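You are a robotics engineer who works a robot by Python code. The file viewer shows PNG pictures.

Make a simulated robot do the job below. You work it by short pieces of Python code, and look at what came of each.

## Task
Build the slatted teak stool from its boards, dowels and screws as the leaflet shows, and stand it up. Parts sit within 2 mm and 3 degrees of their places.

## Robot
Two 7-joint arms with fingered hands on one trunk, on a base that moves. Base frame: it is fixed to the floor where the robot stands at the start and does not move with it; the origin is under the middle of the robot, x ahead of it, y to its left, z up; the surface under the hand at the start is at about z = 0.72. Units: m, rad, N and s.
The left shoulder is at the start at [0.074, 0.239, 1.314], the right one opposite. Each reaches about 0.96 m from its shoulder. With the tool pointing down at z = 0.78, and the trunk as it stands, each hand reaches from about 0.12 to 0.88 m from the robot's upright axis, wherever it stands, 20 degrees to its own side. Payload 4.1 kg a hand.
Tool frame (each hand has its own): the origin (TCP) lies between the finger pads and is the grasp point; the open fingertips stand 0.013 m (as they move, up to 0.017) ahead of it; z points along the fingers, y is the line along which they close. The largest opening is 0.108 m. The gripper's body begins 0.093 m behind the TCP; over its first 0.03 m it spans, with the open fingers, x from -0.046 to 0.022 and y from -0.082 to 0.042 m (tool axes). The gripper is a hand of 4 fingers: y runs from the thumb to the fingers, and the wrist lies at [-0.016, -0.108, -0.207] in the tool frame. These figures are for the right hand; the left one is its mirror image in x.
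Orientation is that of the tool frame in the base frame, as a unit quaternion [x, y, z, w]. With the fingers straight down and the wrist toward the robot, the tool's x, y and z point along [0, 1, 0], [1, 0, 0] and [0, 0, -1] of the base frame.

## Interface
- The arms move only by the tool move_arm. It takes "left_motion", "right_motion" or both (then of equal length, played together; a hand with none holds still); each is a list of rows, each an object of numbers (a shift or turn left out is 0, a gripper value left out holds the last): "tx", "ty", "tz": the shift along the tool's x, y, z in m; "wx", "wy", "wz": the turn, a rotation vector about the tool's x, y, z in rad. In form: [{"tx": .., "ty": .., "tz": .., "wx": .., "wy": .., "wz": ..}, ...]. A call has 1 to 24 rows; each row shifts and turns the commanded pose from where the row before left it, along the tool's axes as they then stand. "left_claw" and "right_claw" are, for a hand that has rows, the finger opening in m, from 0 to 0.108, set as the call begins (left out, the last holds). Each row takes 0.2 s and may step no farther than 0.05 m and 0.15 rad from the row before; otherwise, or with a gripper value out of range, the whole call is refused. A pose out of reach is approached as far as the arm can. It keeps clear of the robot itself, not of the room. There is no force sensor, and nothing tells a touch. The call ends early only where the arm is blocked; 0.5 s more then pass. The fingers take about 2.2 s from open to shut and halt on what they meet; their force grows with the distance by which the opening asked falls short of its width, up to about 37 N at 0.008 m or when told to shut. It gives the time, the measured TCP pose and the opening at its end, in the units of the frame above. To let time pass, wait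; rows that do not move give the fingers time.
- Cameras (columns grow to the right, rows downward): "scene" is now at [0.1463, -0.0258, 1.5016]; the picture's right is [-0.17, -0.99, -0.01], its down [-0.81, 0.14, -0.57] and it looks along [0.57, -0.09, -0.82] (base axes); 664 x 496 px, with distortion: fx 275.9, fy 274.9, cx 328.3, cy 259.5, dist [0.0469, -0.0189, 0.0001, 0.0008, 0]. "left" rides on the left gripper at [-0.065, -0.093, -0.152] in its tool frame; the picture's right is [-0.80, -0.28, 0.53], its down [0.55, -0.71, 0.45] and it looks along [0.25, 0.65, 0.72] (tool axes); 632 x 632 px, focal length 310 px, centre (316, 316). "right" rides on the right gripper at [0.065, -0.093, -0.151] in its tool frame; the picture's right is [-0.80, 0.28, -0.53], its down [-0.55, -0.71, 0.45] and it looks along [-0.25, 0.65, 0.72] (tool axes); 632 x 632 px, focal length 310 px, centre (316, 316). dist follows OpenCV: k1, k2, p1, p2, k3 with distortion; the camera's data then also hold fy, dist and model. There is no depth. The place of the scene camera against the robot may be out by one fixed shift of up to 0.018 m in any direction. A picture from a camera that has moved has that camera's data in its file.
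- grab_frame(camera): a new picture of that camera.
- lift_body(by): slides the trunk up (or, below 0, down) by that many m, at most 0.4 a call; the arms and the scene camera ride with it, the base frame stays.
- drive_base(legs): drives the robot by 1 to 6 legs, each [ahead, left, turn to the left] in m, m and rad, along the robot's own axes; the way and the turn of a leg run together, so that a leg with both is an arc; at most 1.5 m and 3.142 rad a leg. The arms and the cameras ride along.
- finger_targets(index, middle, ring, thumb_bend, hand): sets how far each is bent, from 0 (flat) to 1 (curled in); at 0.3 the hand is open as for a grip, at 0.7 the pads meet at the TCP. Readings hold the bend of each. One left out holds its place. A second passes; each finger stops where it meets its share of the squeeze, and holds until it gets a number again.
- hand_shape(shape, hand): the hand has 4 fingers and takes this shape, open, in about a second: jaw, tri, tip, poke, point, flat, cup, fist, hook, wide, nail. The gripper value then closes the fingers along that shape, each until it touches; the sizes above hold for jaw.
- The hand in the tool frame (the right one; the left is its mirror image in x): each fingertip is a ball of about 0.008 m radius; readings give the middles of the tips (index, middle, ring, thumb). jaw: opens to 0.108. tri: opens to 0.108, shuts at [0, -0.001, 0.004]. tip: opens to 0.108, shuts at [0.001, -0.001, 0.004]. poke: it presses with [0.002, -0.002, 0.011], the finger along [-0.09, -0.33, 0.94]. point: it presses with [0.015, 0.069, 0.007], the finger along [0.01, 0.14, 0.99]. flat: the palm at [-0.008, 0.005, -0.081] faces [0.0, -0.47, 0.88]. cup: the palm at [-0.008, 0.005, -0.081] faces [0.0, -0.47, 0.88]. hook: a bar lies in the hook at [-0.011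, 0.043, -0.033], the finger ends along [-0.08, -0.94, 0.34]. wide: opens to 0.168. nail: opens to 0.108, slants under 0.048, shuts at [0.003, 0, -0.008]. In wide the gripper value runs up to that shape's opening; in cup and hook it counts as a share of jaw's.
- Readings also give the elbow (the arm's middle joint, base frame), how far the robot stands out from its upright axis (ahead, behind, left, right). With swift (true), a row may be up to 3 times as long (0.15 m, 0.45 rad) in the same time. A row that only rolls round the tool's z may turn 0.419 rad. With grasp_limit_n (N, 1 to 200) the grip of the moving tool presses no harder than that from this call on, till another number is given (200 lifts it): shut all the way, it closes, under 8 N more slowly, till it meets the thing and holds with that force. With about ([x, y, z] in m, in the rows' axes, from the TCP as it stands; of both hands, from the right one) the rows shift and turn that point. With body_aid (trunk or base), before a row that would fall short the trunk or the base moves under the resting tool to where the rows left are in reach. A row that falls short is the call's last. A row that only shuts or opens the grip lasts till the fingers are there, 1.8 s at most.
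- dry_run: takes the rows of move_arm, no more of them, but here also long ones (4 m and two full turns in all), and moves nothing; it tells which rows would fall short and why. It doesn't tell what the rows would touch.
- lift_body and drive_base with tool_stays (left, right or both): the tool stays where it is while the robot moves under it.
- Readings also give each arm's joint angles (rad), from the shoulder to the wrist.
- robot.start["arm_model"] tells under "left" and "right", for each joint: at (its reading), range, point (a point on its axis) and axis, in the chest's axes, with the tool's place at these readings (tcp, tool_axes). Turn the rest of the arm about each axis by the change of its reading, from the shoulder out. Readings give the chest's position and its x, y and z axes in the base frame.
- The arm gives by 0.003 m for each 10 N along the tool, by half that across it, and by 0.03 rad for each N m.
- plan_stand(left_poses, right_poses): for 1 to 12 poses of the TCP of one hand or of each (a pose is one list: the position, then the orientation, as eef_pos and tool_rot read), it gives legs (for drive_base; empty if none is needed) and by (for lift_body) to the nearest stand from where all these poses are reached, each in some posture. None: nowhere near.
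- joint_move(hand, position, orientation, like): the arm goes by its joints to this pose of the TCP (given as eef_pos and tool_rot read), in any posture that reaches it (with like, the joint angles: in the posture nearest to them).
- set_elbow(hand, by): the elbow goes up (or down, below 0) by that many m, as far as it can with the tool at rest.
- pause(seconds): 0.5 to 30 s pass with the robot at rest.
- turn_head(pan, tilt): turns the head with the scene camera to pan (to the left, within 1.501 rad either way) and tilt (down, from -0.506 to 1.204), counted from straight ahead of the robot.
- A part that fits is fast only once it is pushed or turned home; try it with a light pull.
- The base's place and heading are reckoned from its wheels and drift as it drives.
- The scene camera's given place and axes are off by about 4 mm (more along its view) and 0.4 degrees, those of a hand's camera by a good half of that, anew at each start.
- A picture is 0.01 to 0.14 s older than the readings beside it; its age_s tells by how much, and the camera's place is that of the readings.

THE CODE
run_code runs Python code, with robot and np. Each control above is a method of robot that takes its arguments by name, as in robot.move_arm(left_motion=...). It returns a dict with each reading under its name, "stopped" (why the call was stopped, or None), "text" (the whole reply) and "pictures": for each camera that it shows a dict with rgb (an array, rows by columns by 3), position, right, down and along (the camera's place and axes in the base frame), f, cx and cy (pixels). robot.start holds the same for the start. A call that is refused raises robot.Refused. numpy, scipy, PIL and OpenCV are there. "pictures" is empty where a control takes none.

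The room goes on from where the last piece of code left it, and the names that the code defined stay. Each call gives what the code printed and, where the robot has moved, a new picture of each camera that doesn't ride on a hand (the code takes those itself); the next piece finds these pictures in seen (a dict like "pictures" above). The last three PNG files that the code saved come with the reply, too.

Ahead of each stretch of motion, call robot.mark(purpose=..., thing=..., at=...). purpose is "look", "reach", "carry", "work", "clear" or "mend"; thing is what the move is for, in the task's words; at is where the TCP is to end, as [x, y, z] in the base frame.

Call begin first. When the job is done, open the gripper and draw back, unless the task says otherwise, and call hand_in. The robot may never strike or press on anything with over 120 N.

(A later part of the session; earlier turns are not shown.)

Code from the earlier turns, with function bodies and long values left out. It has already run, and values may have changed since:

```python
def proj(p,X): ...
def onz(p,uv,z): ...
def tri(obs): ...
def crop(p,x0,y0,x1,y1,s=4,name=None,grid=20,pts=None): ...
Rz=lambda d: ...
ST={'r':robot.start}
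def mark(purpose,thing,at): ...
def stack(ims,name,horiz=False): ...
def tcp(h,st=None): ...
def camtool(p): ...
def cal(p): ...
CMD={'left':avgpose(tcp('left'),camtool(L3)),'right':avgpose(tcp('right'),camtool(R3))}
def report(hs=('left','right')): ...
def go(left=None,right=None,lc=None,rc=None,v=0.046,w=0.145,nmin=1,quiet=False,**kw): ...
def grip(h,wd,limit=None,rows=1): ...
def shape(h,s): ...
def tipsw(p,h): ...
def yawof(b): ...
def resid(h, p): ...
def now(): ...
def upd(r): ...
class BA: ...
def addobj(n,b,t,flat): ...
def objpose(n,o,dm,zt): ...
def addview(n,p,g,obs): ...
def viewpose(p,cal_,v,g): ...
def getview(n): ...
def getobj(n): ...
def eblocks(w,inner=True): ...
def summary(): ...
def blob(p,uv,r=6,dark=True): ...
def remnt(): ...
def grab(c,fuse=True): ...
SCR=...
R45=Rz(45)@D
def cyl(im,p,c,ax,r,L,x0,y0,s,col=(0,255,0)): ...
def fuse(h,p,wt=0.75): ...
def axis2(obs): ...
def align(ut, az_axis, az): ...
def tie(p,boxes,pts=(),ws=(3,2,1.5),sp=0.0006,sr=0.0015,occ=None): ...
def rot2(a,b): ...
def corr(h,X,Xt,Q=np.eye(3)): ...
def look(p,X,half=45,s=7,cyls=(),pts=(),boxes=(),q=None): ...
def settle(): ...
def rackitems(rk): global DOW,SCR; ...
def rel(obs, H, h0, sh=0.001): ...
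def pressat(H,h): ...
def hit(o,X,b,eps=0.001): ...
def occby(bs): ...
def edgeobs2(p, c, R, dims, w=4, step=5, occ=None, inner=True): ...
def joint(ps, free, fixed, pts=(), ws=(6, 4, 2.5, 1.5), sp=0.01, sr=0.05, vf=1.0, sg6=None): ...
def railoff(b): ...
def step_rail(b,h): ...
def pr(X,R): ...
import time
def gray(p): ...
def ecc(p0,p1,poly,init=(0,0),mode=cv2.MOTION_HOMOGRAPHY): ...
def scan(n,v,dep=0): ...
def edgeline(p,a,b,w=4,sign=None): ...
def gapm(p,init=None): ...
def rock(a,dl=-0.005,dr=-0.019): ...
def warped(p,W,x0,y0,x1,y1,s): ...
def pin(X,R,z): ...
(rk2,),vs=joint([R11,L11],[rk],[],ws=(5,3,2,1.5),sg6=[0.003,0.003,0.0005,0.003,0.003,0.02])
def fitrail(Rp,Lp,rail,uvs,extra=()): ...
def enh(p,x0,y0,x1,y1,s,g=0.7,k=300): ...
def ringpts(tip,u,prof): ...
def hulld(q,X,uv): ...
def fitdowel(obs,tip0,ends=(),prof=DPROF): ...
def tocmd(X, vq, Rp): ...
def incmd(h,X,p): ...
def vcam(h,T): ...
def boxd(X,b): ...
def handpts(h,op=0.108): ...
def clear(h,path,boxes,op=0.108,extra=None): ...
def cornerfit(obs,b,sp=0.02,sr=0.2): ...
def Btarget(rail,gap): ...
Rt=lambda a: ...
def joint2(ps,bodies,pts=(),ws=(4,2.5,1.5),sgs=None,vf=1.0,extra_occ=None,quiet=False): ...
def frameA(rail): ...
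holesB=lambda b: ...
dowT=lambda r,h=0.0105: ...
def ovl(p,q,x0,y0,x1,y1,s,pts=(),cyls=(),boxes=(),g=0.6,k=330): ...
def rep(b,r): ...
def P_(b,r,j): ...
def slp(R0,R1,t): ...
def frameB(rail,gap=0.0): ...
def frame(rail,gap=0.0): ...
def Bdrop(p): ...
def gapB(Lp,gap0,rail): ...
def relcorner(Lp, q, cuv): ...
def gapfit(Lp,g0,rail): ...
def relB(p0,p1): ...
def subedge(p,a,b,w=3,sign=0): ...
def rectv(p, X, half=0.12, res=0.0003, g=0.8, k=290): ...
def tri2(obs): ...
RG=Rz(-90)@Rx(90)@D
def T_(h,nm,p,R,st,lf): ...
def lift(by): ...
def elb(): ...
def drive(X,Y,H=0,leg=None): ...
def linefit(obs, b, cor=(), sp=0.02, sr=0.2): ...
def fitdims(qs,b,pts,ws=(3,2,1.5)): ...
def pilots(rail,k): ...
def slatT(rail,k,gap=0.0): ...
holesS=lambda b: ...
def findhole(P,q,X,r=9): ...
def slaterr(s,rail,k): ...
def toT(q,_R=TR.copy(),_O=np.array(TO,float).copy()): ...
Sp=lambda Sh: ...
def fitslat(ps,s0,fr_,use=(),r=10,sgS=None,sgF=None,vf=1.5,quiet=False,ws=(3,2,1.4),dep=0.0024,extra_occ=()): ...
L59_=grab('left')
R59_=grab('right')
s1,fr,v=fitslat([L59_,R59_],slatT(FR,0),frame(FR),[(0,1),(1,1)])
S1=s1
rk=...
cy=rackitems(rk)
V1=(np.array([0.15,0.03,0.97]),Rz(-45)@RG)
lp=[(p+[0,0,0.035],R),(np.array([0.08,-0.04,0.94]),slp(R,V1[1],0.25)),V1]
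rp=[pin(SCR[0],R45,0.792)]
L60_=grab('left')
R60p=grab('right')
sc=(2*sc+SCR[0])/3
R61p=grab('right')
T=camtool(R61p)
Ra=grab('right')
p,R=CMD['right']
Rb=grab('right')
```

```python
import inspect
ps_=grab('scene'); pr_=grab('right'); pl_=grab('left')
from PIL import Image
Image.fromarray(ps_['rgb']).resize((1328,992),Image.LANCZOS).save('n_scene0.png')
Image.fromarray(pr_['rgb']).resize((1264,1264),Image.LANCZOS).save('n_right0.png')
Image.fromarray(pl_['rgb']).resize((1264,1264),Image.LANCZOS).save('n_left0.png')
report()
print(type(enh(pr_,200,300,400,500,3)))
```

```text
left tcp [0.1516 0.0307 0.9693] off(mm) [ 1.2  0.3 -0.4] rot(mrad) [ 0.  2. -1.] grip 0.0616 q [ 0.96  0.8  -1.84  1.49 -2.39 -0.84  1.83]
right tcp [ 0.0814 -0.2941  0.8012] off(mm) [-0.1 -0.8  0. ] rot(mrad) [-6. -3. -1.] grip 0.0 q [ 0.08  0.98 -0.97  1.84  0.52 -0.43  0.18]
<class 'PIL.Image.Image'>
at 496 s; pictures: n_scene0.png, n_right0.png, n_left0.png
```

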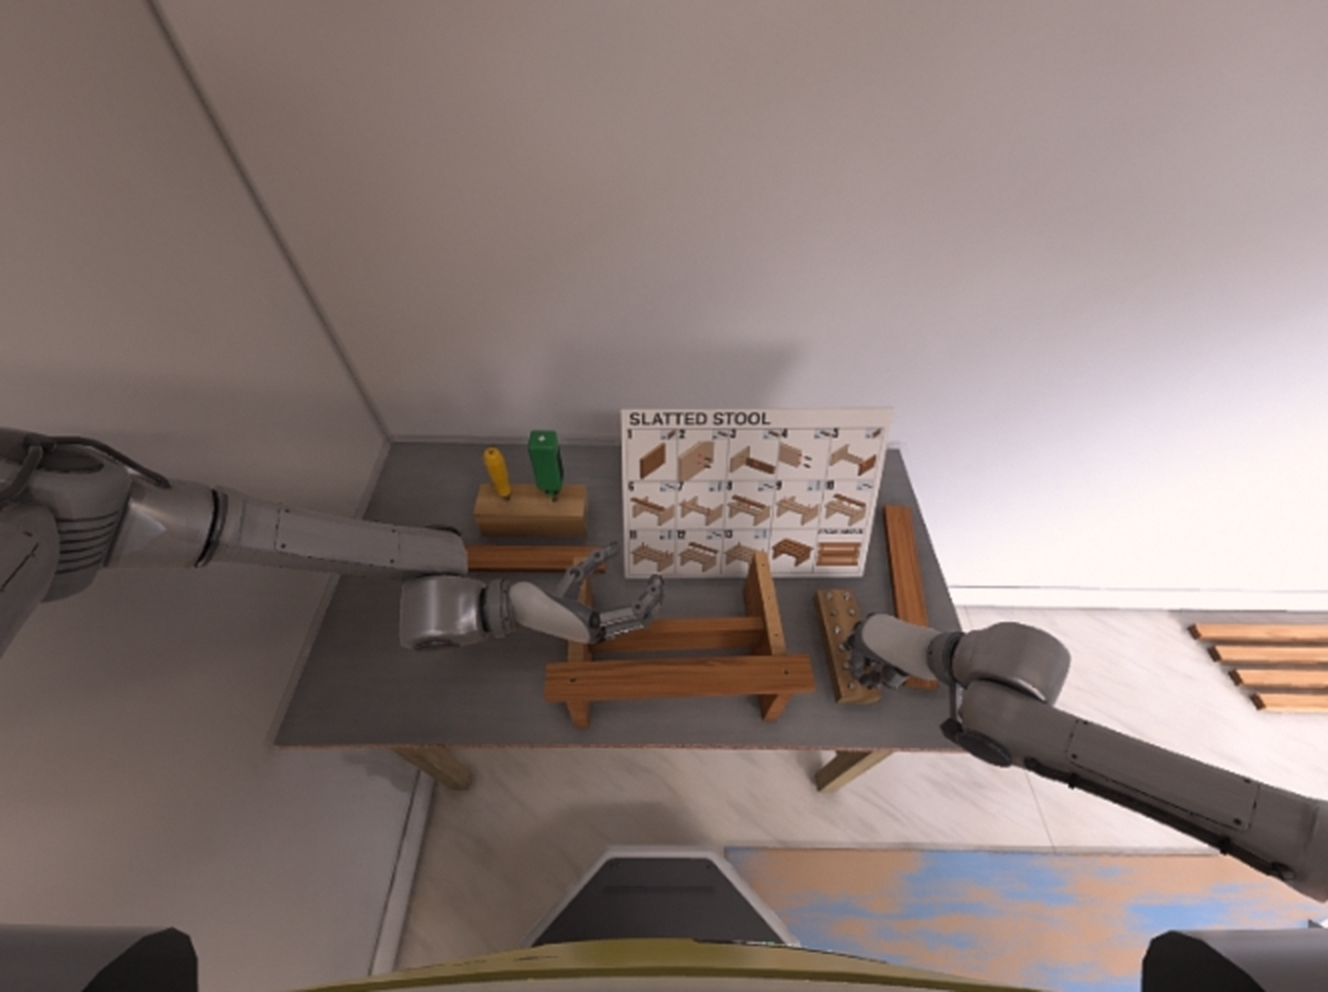

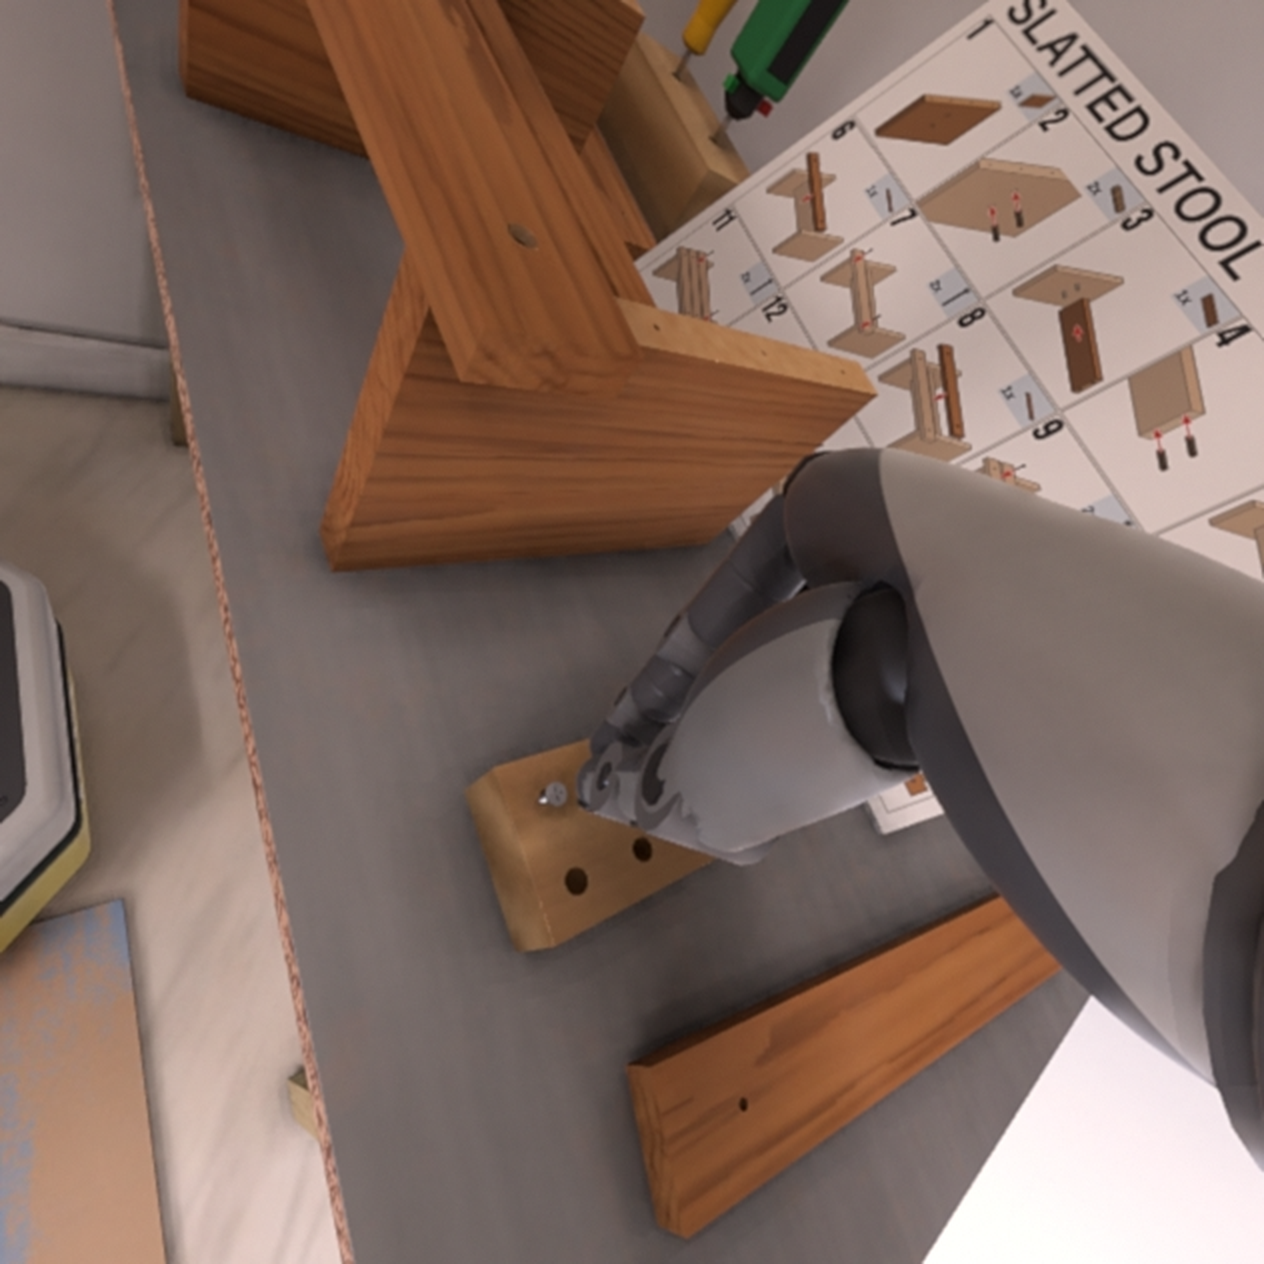

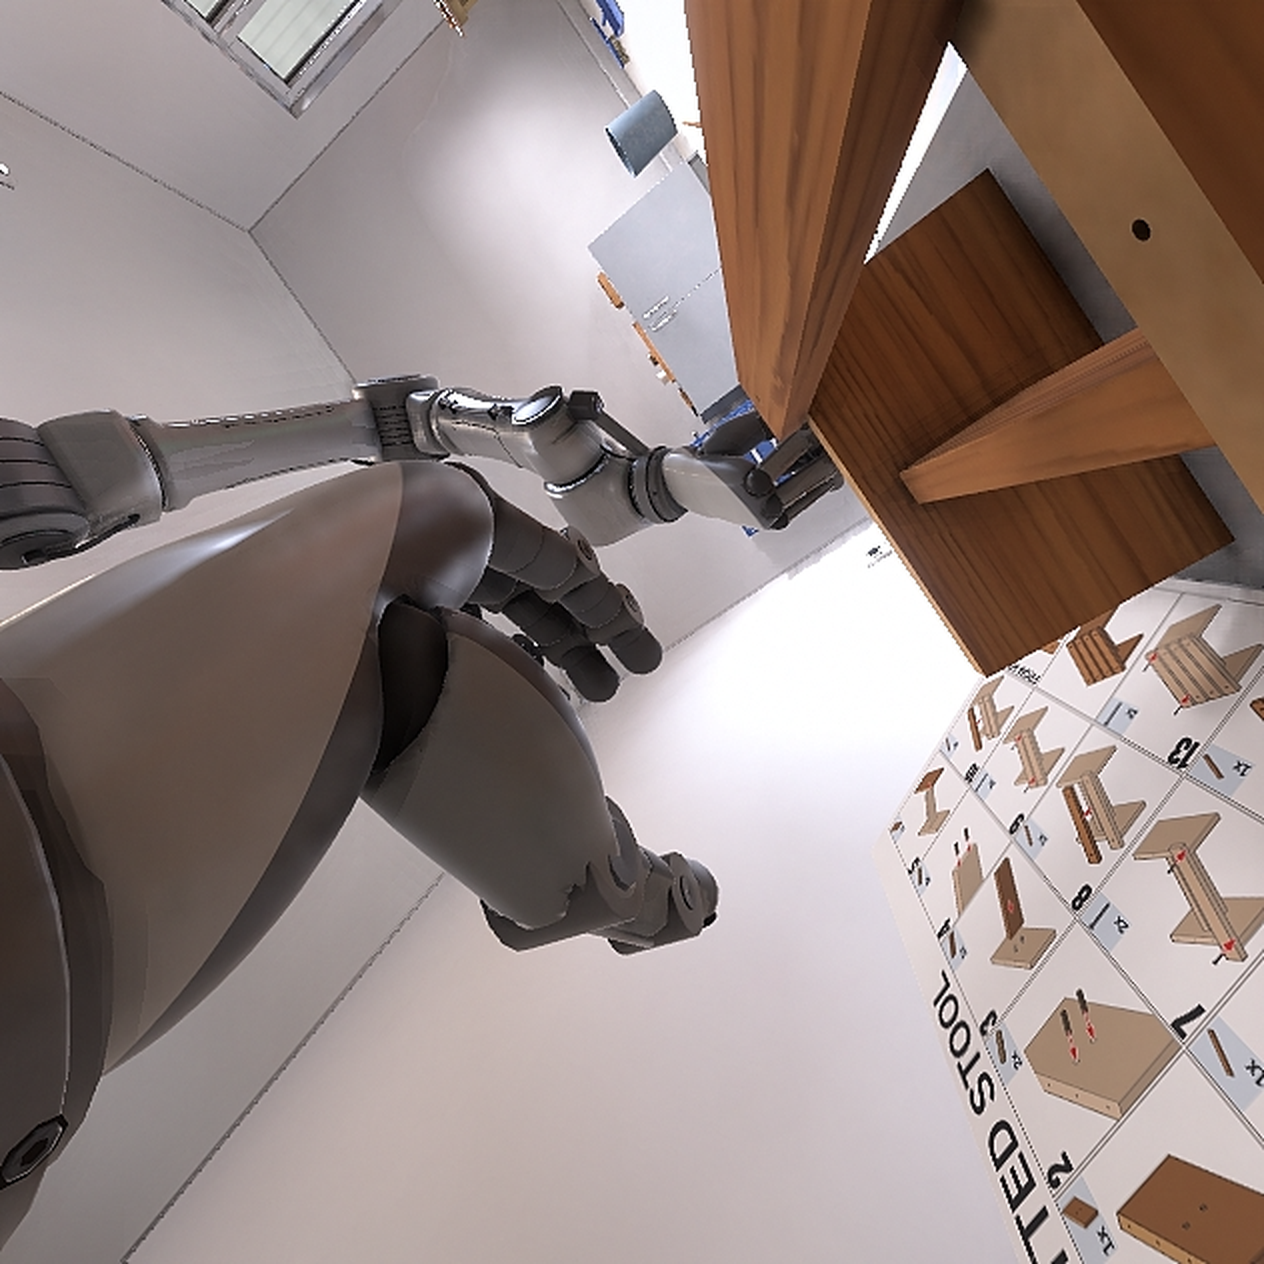

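```python
print([k for k in pr_.keys()])
L=[]
for k,v in list(globals().items()):
    if isinstance(v,dict) and 'rgb' in v:
        t=v.get('t',None) or (v.get('st',{}) or {}).get('time',None)
        L.append((t if t is not None else -1,k,v.get('name',v.get('cam'))))
L.sort(key=lambda x:x[0])
print(L[-20:])
print({k:(v if k!='rgb' and k!='st' else '...') for k,v in pr_.items()})
```

```text
['position', 'right', 'down', 'along', 'f', 'cx', 'cy', 'age_s', 'rgb', 'st', 'cam', 'raw']
[(-1, 'S53', 'scene'), (-1, 'L54_', 'left'), (-1, 'R54_', 'right'), (-1, 'L55_', 'left'), (-1, 'R55_', 'right'), (-1, 'L56_', 'left'), (-1, 'R56_', 'right'), (-1, 'L57_', 'left'), (-1, 'R57_', 'right'), (-1, 'L58_', 'left'), (-1, 'R58_', 'right'), (-1, 'L59_', 'left'), (-1, 'R59_', 'right'), (-1, 'L60_', 'left'), (-1, 'R60p', 'right'), (-1, 'R61p', 'right'), (-1, 'Ra', 'right'), (-1, 'ps_', 'scene'), (-1, 'pr_', 'right'), (-1, 'pl_', 'left')]
{'position': array([-0.0302, -0.3127,  0.952 ]), 'right': array([ 0.7628, -0.3615,  0.5362]), 'down': array([-0.11  , -0.8896, -0.4432]), 'along': array([ 0.6372,  0.2791, -0.7184]), 'f': 309.8, 'cx': 316.0, 'cy': 316.0, 'age_s': 0.116, 'rgb': '...', 'st': '...', 'cam': 'right', 'raw': (array([-0.0308, -0.3121,  0.9519]), array([[ 0.7618, -0.1103,  0.6384],
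       [-0.3622, -0.8895,  0.2785],
       [ 0.5371, -0.4433, -0.7176]]))}
at 496 s; pictures: none, as the robot has not moved
```

```python
ims=[]
for p in [R60p,R61p,Ra,pr_]:
    print(tcp('right',p['st'])[0], np.round(tipsw(p,'right'),4).tolist())
    uv=proj(p,SCR[0]); print(uv)
    x,y=int(uv[0]),int(uv[1])
    ims.append(enh(p,x-45,y-45,x+45,y+45,7,0.7))
W=Image.new('RGB',(1260,1260))
for i,im in enumerate(ims): W.paste(im.resize((630,630)),((i%2)*630,(i//2)*630))
W.save('n_fail.png')
print({k:v for k,v in pr_['st'].items() if 'right' in k})
```

```text
[ 0.0822 -0.2943  0.7942] [[0.0943, -0.2817, 0.7901], [0.0859, -0.3044, 0.8439], [0.0957, -0.3189, 0.8542], [0.0689, -0.3064, 0.7908]]
[281.1277 395.74  ]
[ 0.0808 -0.294   0.765 ] [[0.0924, -0.2817, 0.761], [0.0838, -0.3038, 0.815], [0.0935, -0.3181, 0.8255], [0.0671, -0.3064, 0.7618]]
[305.1556 382.1041]
[ 0.0806 -0.295   0.7652] [[0.0855, -0.2879, 0.7605], [0.0845, -0.303, 0.8206], [0.0943, -0.318, 0.8294], [0.0719, -0.3019, 0.763]]
[304.6095 381.7132]
[ 0.0814 -0.2941  0.8012] [[0.0816, -0.2909, 0.7975], [0.0844, -0.3023, 0.8532], [0.0941, -0.3172, 0.8623], [0.0732, -0.3, 0.7974]]
[277.8751 397.6477]
{'right_eef_pos': [0.5304, -0.06, 0.8012], 'right_tool_rot': [0.784, 0.621, -0.003, 0.001], 'right_grip_width': 0.0, 'right_shape': 'tip', 'right_bend': [0.7, 0.94, 0.96, 0.7], 'right_fingertips': [[0.0015, 0.0024, 0.0038], [-0.0089, -0.0038, -0.0519], [-0.0264, -0.0074, -0.0608], [0.001, -0.01, 0.0039]], 'right_joint angles': [0.079, 0.979, -0.972, 1.843, 0.524, -0.426, 0.18], 'right_elbow': [0.1356, 0.0671, 1.1723], "right joints allow a turn about the tool's z of": [2.094, -0.524]}
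at 496 s; pictures: n_fail.png
```

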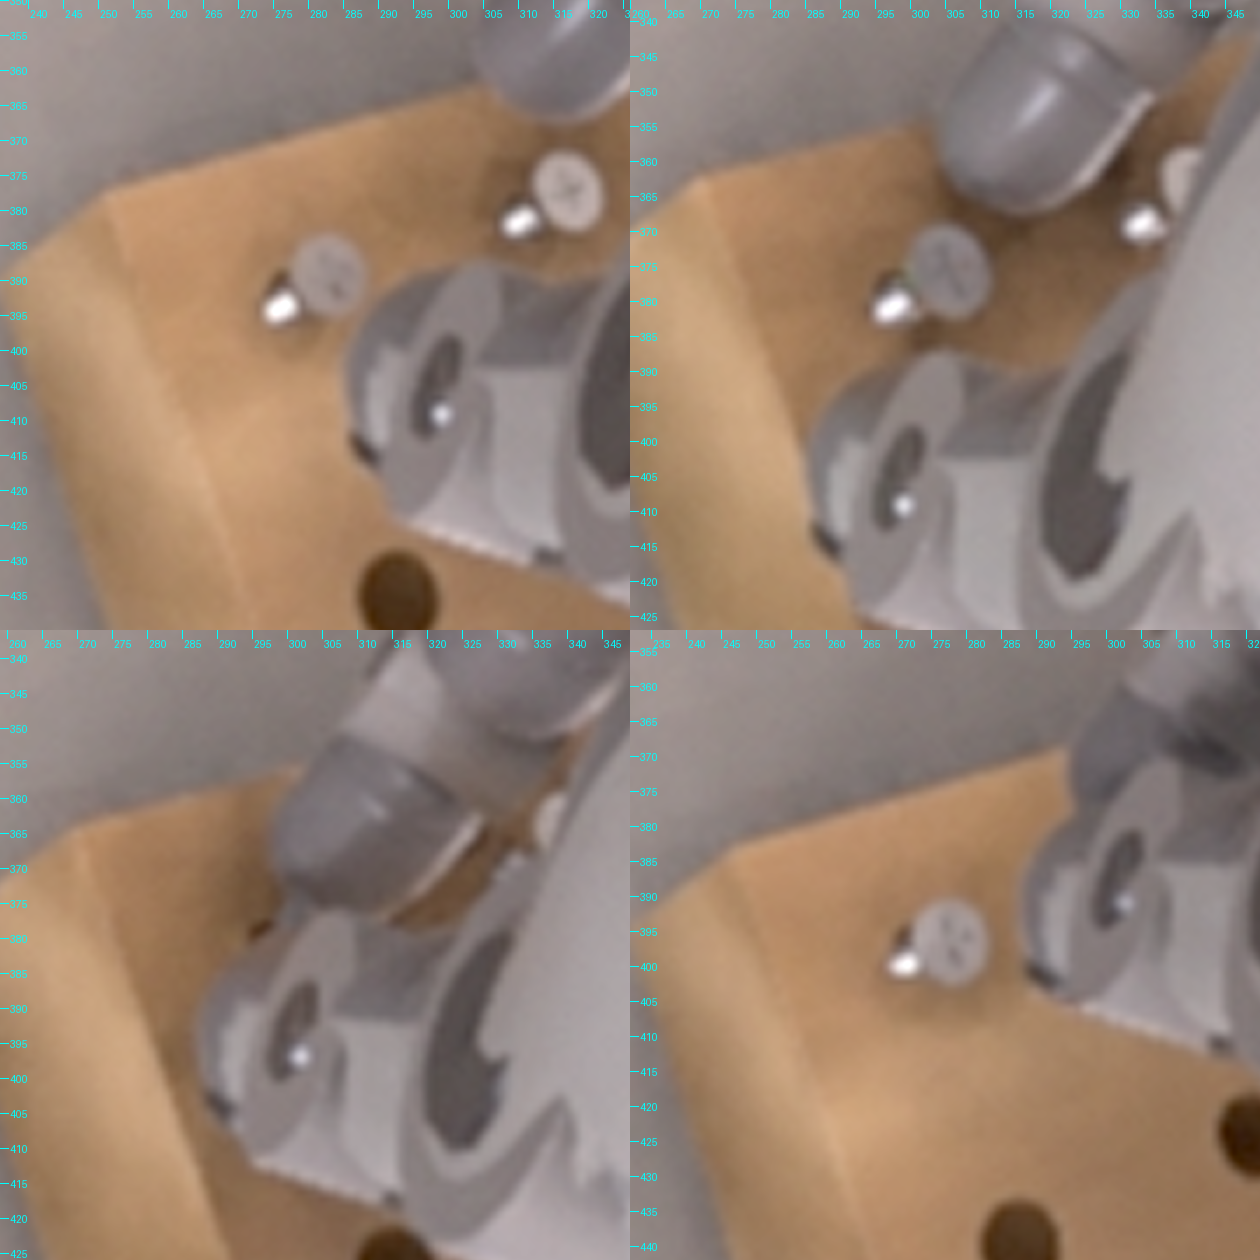

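```python
mark('mend','screw',(0.080,-0.293,0.76))
shape('right','nail')
grip('right',0.02,limit=200)
import time
time.sleep(0.3)
Rn1=grab('right')
print({k:v for k,v in Rn1['st'].items() if 'right' in k and ('finger' in k or 'bend' in k or 'grip' in k)})
print(np.round(tipsw(Rn1,'right'),4))
uv=proj(Rn1,SCR[0]); print(uv)
enh(Rn1,250,320,390,460,9,0.7).save('n_nail1.png')
```

```text
right nail 0.1011 [[-0.0004, 0.056, 0.0051], [-0.0092, -0.004, -0.0514], [-0.0269, -0.0084, -0.0596], [-0.0071, -0.0586, 0.003]]
right grip 0.0202 bend [0.71, 0.93, 0.95, 0.3] tips [[0.0017, 0.018, -0.0075], [-0.0092, -0.004, -0.0514], [-0.0269, -0.0084, -0.0596], [0.0001, -0.0186, -0.0089]]
{'right_grip_width': 0.0202, 'right_bend': [0.71, 0.93, 0.95, 0.3], 'right_fingertips': [[0.0017, 0.018, -0.0075], [-0.0092, -0.004, -0.0514], [-0.0269, -0.0084, -0.0596], [0.0001, -0.0186, -0.0089]]}
[[ 0.0925 -0.2797  0.8086]
 [ 0.0844 -0.3027  0.8526]
 [ 0.0937 -0.3183  0.861 ]
 [ 0.0677 -0.3067  0.8101]]
[277.9635 397.5101]
at 499 s; pictures: scene, n_nail1.png
```

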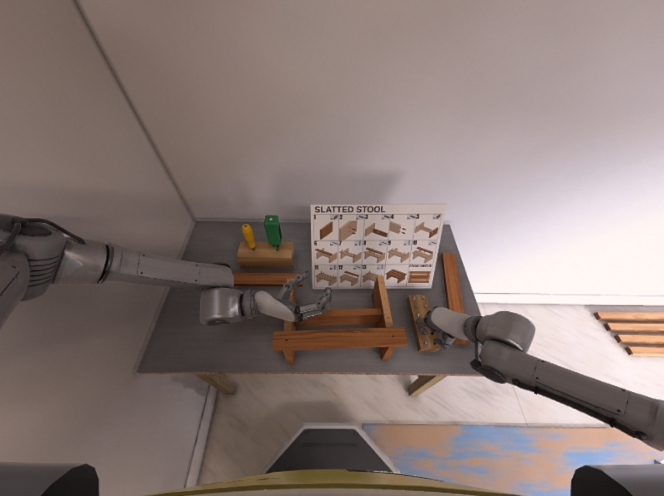

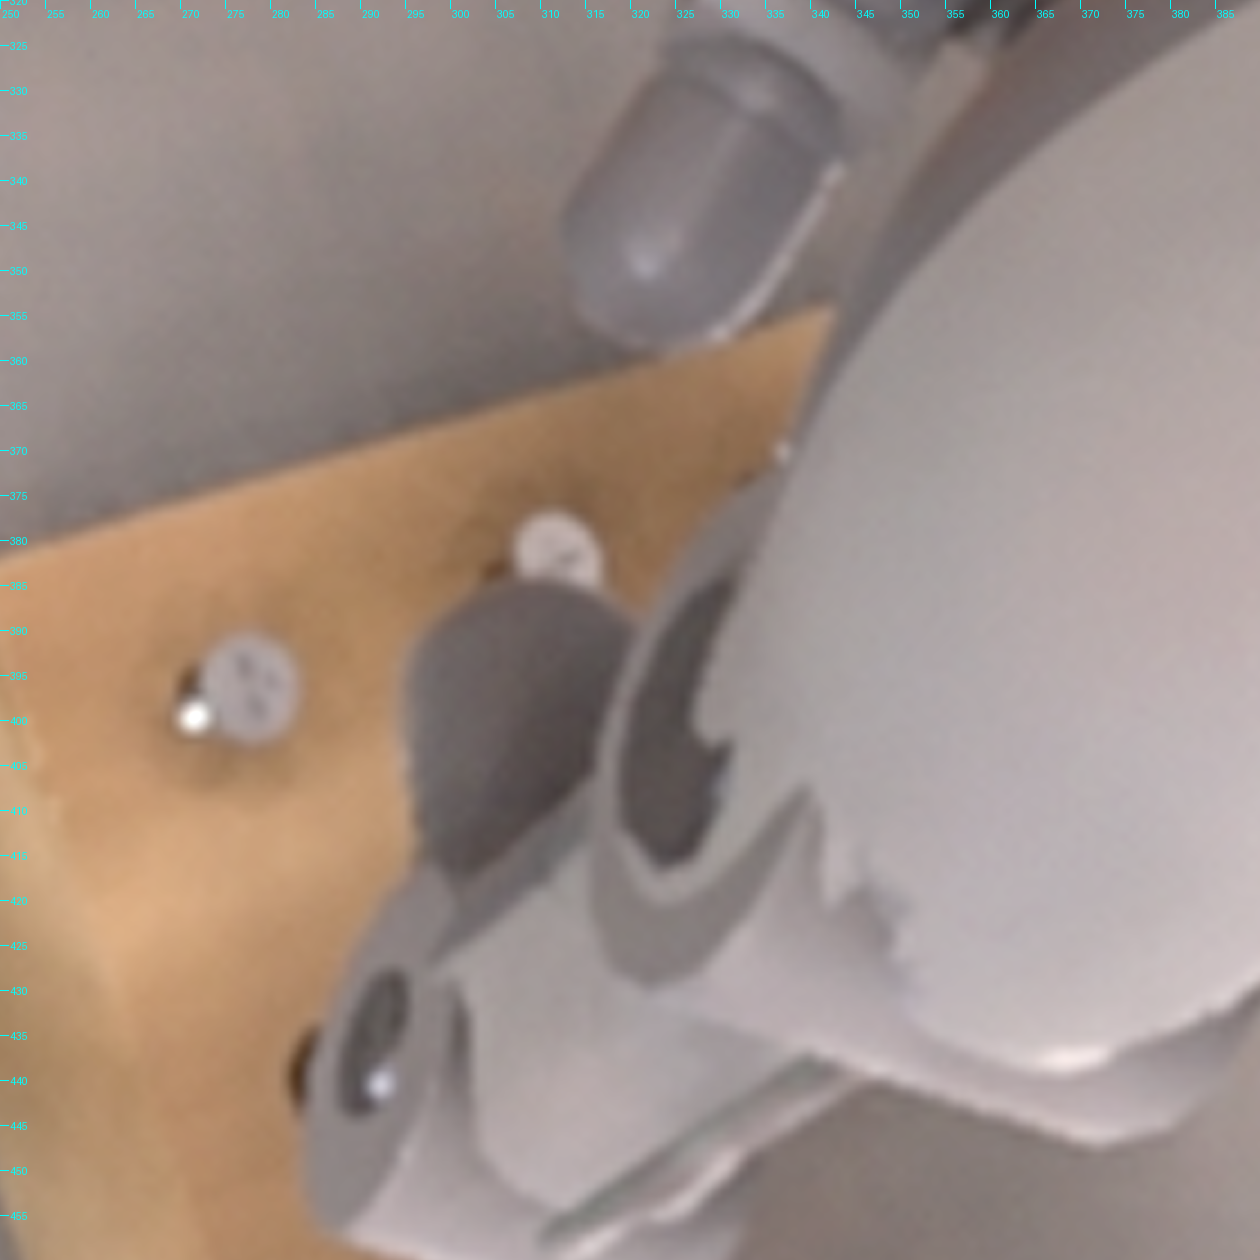

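```python
h0=onz(Rn1,(277.4,396.4),0.7597); print(h0)
PINN=np.array([0.0015,-0.0003,0])
def pinn(X,R,z):
    p=np.array(X,float)-R@PINN; p[2]=z; return p
fuse('right',Rn1)
tg=pinn(h0,R45,0.757); print(tg)
go(right=[(pinn(h0,R45,0.775),R45),(tg,R45)],v=0.02)
time.sleep(0.3)
Rn2=grab('right')
tw=tipsw(Rn2,'right'); print(np.round(tw,4)); print((tw[0]+tw[3])/2)
print(proj(Rn2,h0), proj(Rn2,tw[0]),proj(Rn2,tw[3]))
enh(Rn2,270,325,370,425,12,0.7).save('n_nail2.png')
```

```text
[ 0.0794 -0.2928  0.7597]
[ 0.0806 -0.2937  0.757 ]
rows 3 t 500.5
right tcp [ 0.0793 -0.2937  0.7584] off(mm) [-1.4 -0.1  1.4] rot(mrad) [-6. -3. -1.] grip 0.0211 q [ 0.09  0.91 -1.01  1.7   0.53 -0.35  0.13]
[[ 0.0909 -0.2801  0.7659]
 [ 0.083  -0.3031  0.8099]
 [ 0.0923 -0.3187  0.8182]
 [ 0.0653 -0.3064  0.7672]]
[ 0.0781 -0.2932  0.7665]
[311.5331 376.6281] [323.997  349.6152] [307.6062 402.5023]
at 500 s; pictures: scene, n_nail2.png
```

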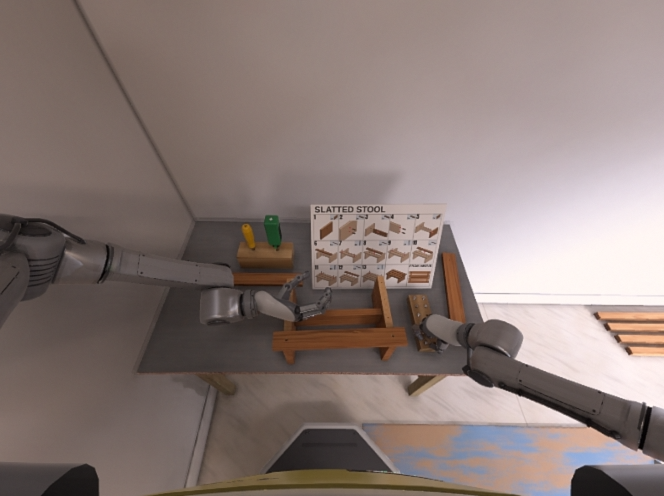

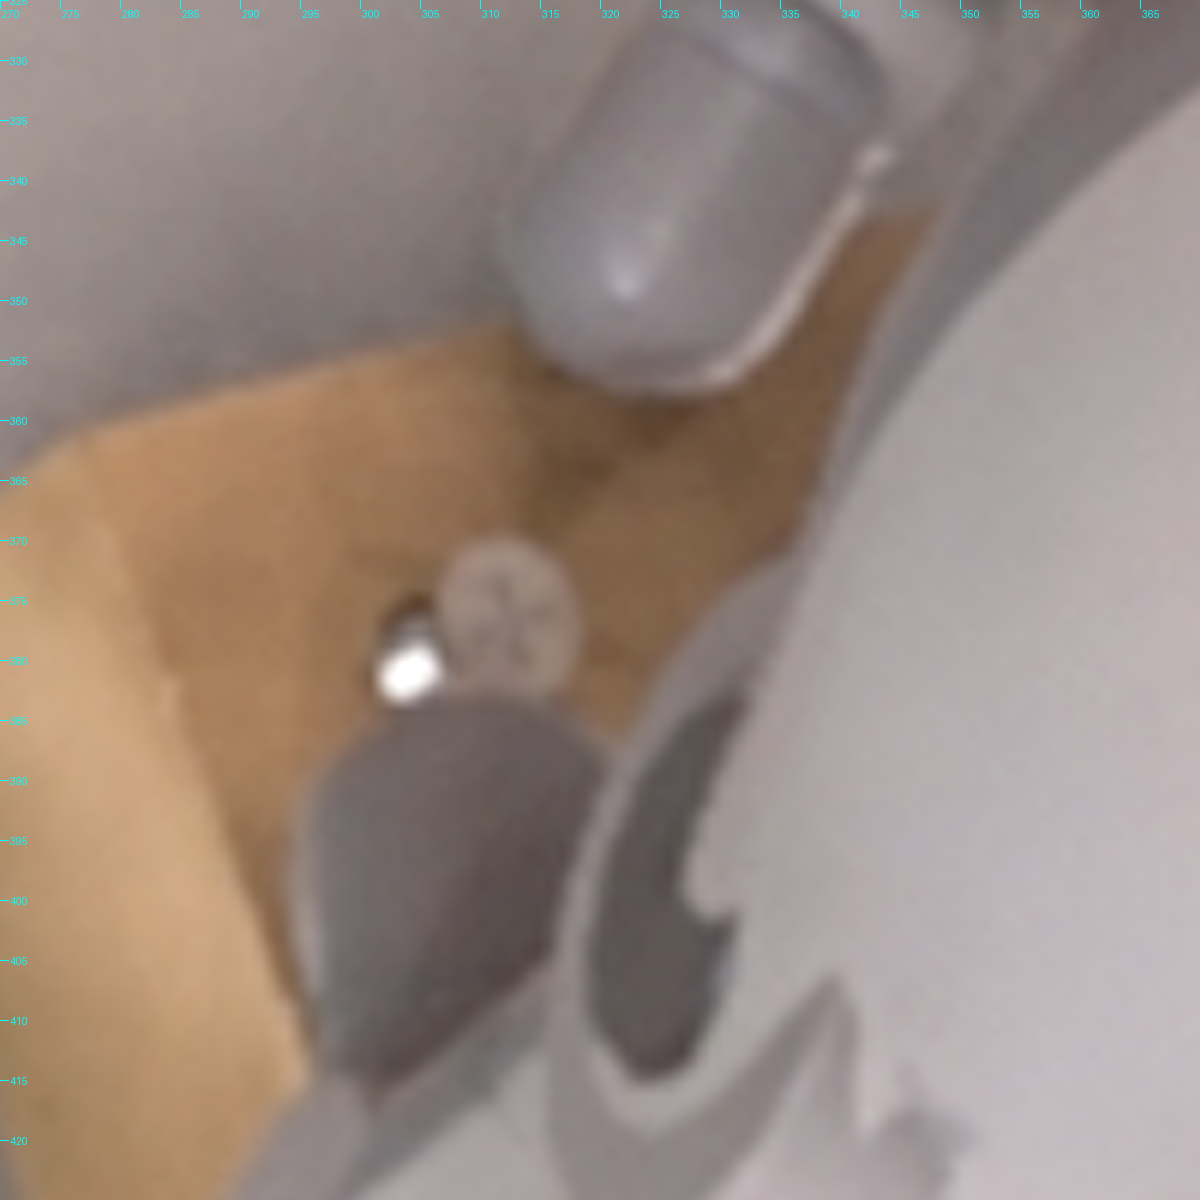

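```python
print(tri([(Rn1,(277.4,396.4)),(Rn2,(312.5,376.8))]))
go(right=[(np.array([0.0815,-0.2942,0.7480]),R45)],v=0.006)
time.sleep(0.3)
Rn3=grab('right')
tw=tipsw(Rn3,'right'); print(np.round(tw,4)); print((tw[0]+tw[3])/2, Rn3['st']['right_fingertips'])
print(proj(Rn3,h0), proj(Rn3,tw[0]),proj(Rn3,tw[3]))
enh(Rn3,270,325,370,425,12,0.7).save('n_nail3.png')
```

```text
(array([ 0.0776, -0.2933,  0.7629]), [array([0.1, 0.2]), array([-0.2, -0.3])])
rows 2 t 501.2
right tcp [ 0.0826 -0.2932  0.7511] off(mm) [1.1 1.  3.1] rot(mrad) [ 1. -8. -1.] grip 0.0221 q [ 0.1   0.9  -1.02  1.67  0.54 -0.33  0.12]
[[ 0.0933 -0.2799  0.7591]
 [ 0.0858 -0.3025  0.8022]
 [ 0.0952 -0.3181  0.8104]
 [ 0.0684 -0.3055  0.7593]]
[ 0.0808 -0.2927  0.7592] [[0.0017, 0.017, -0.0083], [-0.0092, -0.004, -0.0514], [-0.0269, -0.0084, -0.0596], [0.0012, -0.0187, -0.0087]]
[315.0117 375.2328] [324.2789 350.4016] [307.6062 402.5023]
at 501 s; pictures: scene, n_nail3.png
```

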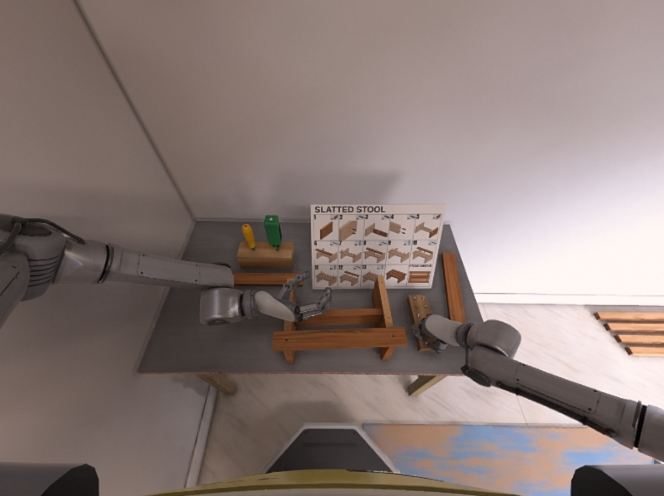

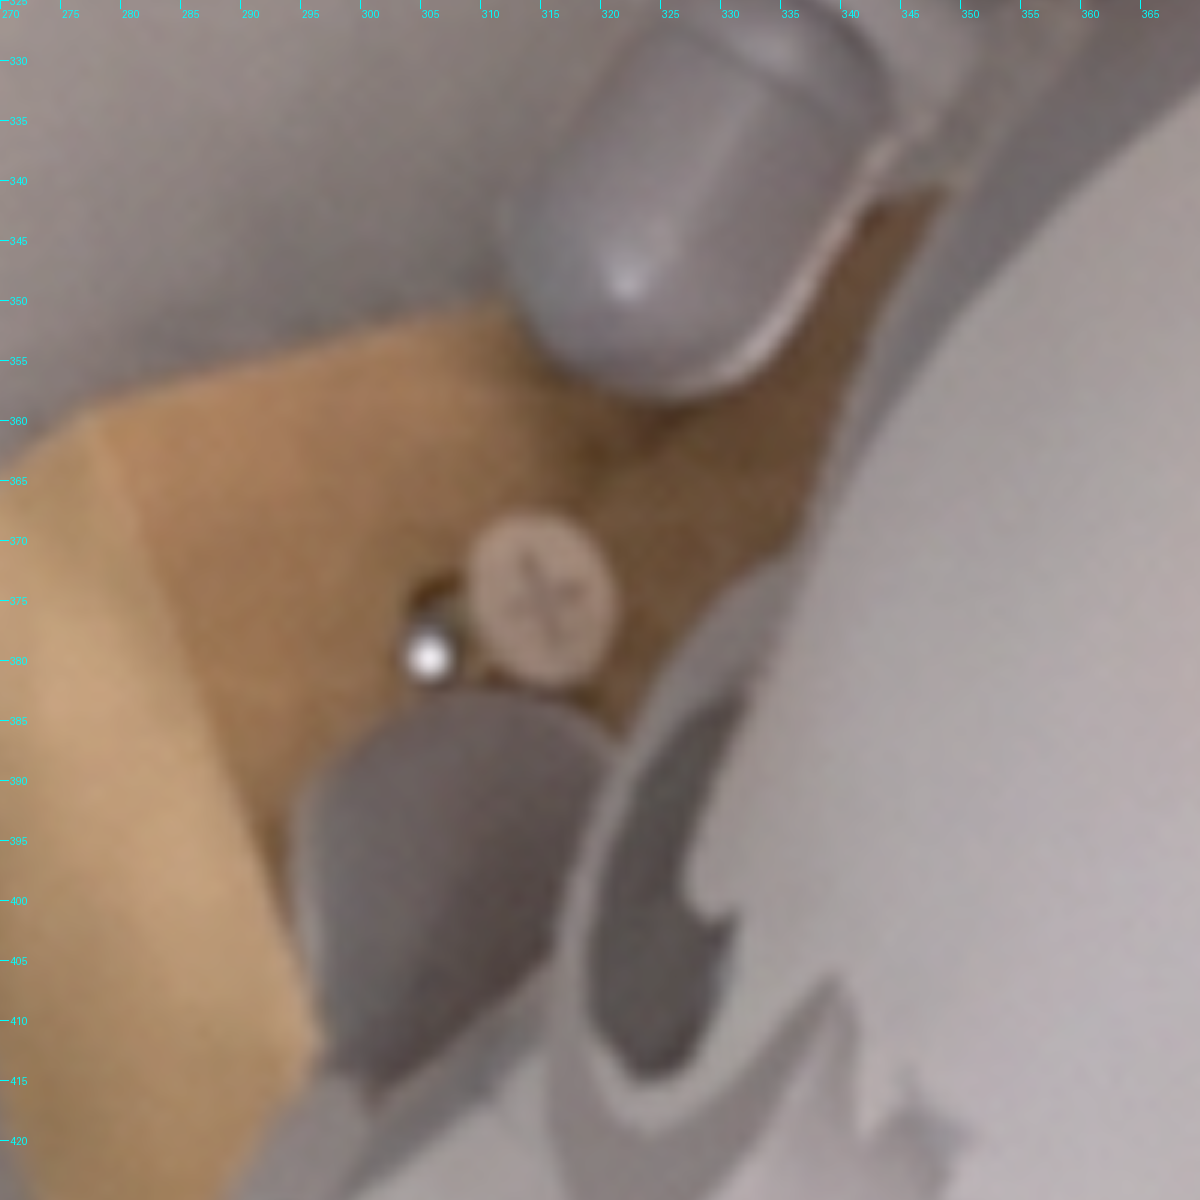

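```python
grip('right',0.0,limit=5)
time.sleep(0.5)
Rn4=grab('right')
tw=tipsw(Rn4,'right'); print(np.round(tw,4)); print((tw[0]+tw[3])/2, Rn4['st']['right_fingertips'],Rn4['st']['right_grip_width'])
p0=CMD['right'][0].copy()
go(right=[(p0+[0,0,0.012],R45)],v=0.006)
time.sleep(0.3)
Rn5=grab('right')
tw=tipsw(Rn5,'right'); print(np.round(tw,4)); print((tw[0]+tw[3])/2, Rn5['st']['right_fingertips'],Rn5['st']['right_grip_width'])
W=Image.new('RGB',(1400,700))
for i,p in enumerate([Rn4,Rn5]): W.paste(enh(p,270,325,370,425,7,0.7),(i*700,0))
W.save('n_nail4.png')
```

```text
right grip 0.0107 bend [0.72, 0.93, 0.95, 0.29] tips [[0.0023, 0.0131, -0.0079], [-0.0092, -0.004, -0.0514], [-0.0269, -0.0084, -0.0596], [0.0007, -0.013, -0.0091]]
[[ 0.0905 -0.2823  0.7592]
 [ 0.0861 -0.3025  0.8027]
 [ 0.0955 -0.3181  0.811 ]
 [ 0.0731 -0.3019  0.7603]]
[ 0.0818 -0.2921  0.7598] [[0.0023, 0.0131, -0.0079], [-0.0092, -0.004, -0.0514], [-0.0269, -0.0084, -0.0596], [0.0007, -0.013, -0.0091]] 0.0107
rows 3 t 503.0
right tcp [ 0.0827 -0.2956  0.7599] off(mm) [ 1.2 -1.4 -0.1] rot(mrad) [-7. -5. -1.] grip 0.0032 q [ 0.09  0.91 -1.01  1.71  0.53 -0.35  0.14]
[[ 0.0859 -0.2863  0.7668]
 [ 0.0862 -0.3027  0.8174]
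 [ 0.0964 -0.318   0.8256]
 [ 0.0737 -0.3007  0.7692]]
[ 0.0798 -0.2935  0.768 ] [[0.003, 0.0089, -0.0065], [-0.0093, -0.0025, -0.057], [-0.0274, -0.0061, -0.065], [0.0014, -0.0099, -0.0088]] 0.0032
at 503 s; pictures: scene, n_nail4.png
```

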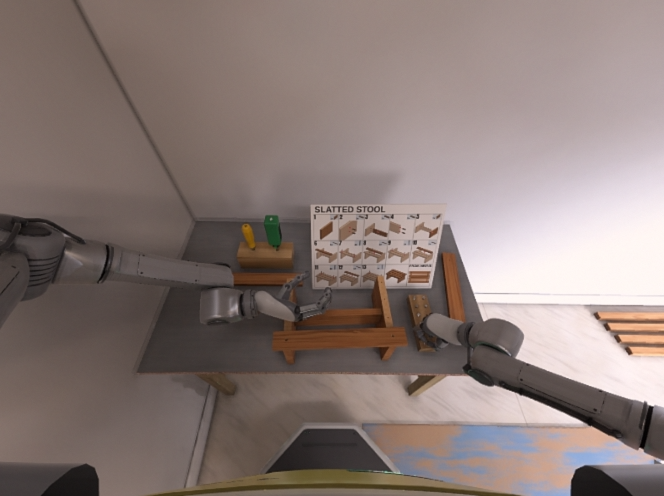

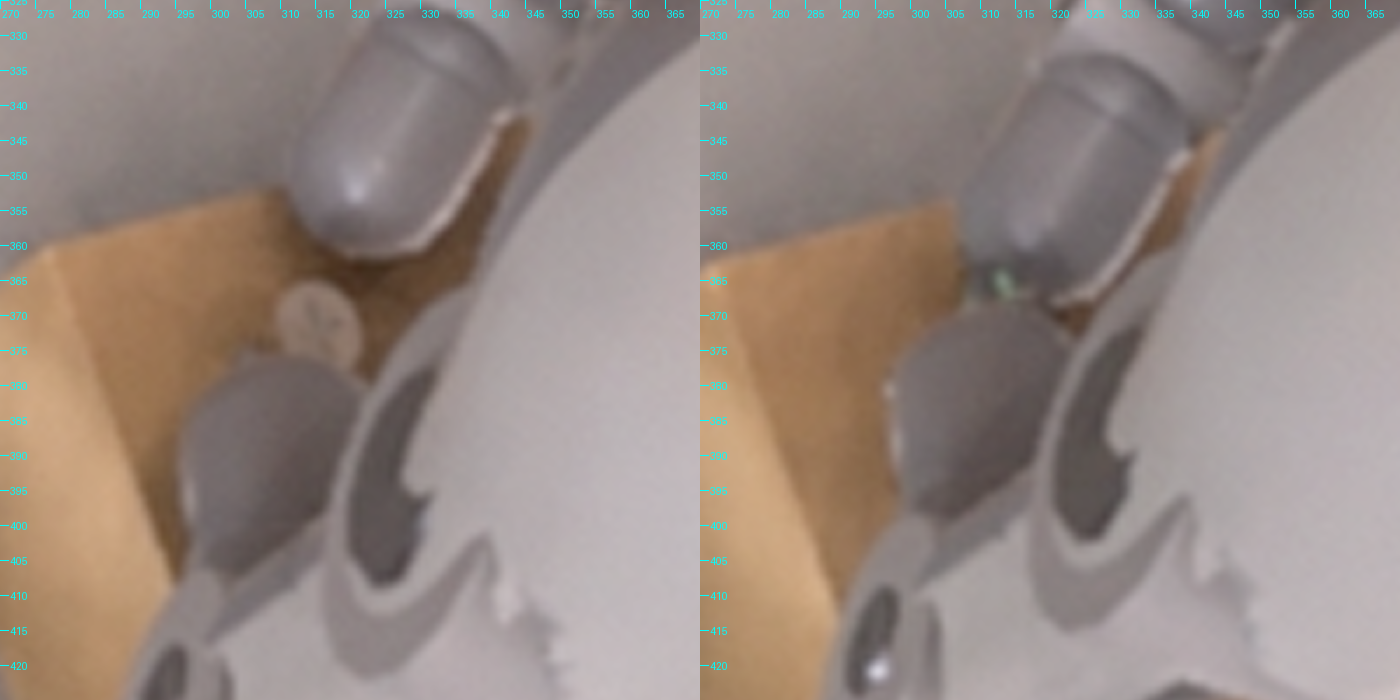

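```python
time.sleep(0.5)
Rn6=grab('right')
tw=tipsw(Rn6,'right'); print(np.round(tw,4)); print((tw[0]+tw[3])/2, Rn6['st']['right_fingertips'],Rn6['st']['right_grip_width'])
print(proj(Rn6,h0),proj(Rn6,h0+[0,0,-0.0097]),proj(Rn6,h0+[0,0,0.009]))
enh(Rn6,285,345,345,405,20,0.55).save('n_nail6.png')
```

```text
[[ 0.0859 -0.2863  0.7668]
 [ 0.0862 -0.3027  0.8174]
 [ 0.0964 -0.318   0.8256]
 [ 0.0737 -0.3007  0.7692]]
[ 0.0798 -0.2935  0.768 ] [[0.003, 0.0089, -0.0065], [-0.0093, -0.0025, -0.057], [-0.0274, -0.0061, -0.065], [0.0014, -0.0099, -0.0088]] 0.0032
[306.444 377.403] [298.3413 382.1252] [314.531 372.69 ]
at 503 s; pictures: n_nail6.png
```

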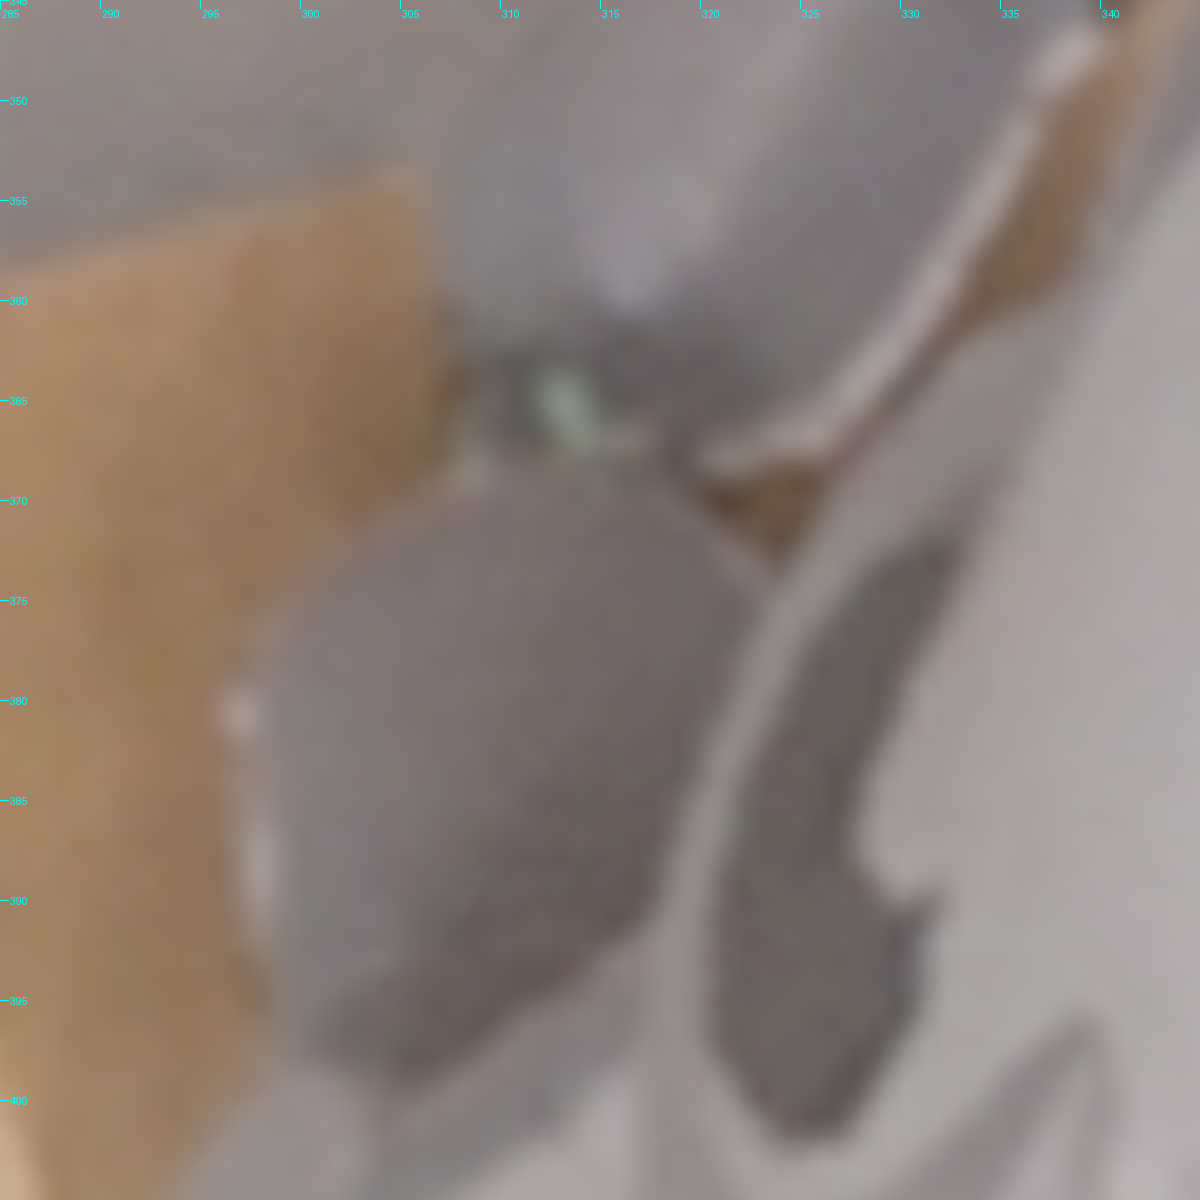

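```python
p0=CMD['right'][0].copy()
go(right=[(p0+[0,0,0.009],R45)],v=0.005)
time.sleep(0.3)
Rn7=grab('right')
tw=tipsw(Rn7,'right'); print((tw[0]+tw[3])/2, Rn7['st']['right_fingertips'],Rn7['st']['right_grip_width'])
print(proj(Rn7,h0),proj(Rn7,h0+[0,0,-0.0097]),proj(Rn7,h0+[0,0,0.018]))
enh(Rn7,275,345,345,415,17,0.55).save('n_nail7.png')
```

```text
rows 2 t 503.9
right tcp [ 0.0822 -0.2949  0.7708] off(mm) [ 0.7 -0.7  1.8] rot(mrad) [-5. -5. -1.] grip 0.0033 q [ 0.09  0.93 -1.    1.74  0.53 -0.37  0.14]
[ 0.0793 -0.2937  0.7777] [[0.003, 0.0089, -0.0065], [-0.0081, -0.0041, -0.0585], [-0.0274, -0.0071, -0.0662], [0.0018, -0.0106, -0.0086]] 0.0033
[298.2429 382.141 ] [290.7268 386.5535] [313.7474 373.0388]
at 504 s; pictures: scene, n_nail7.png
```

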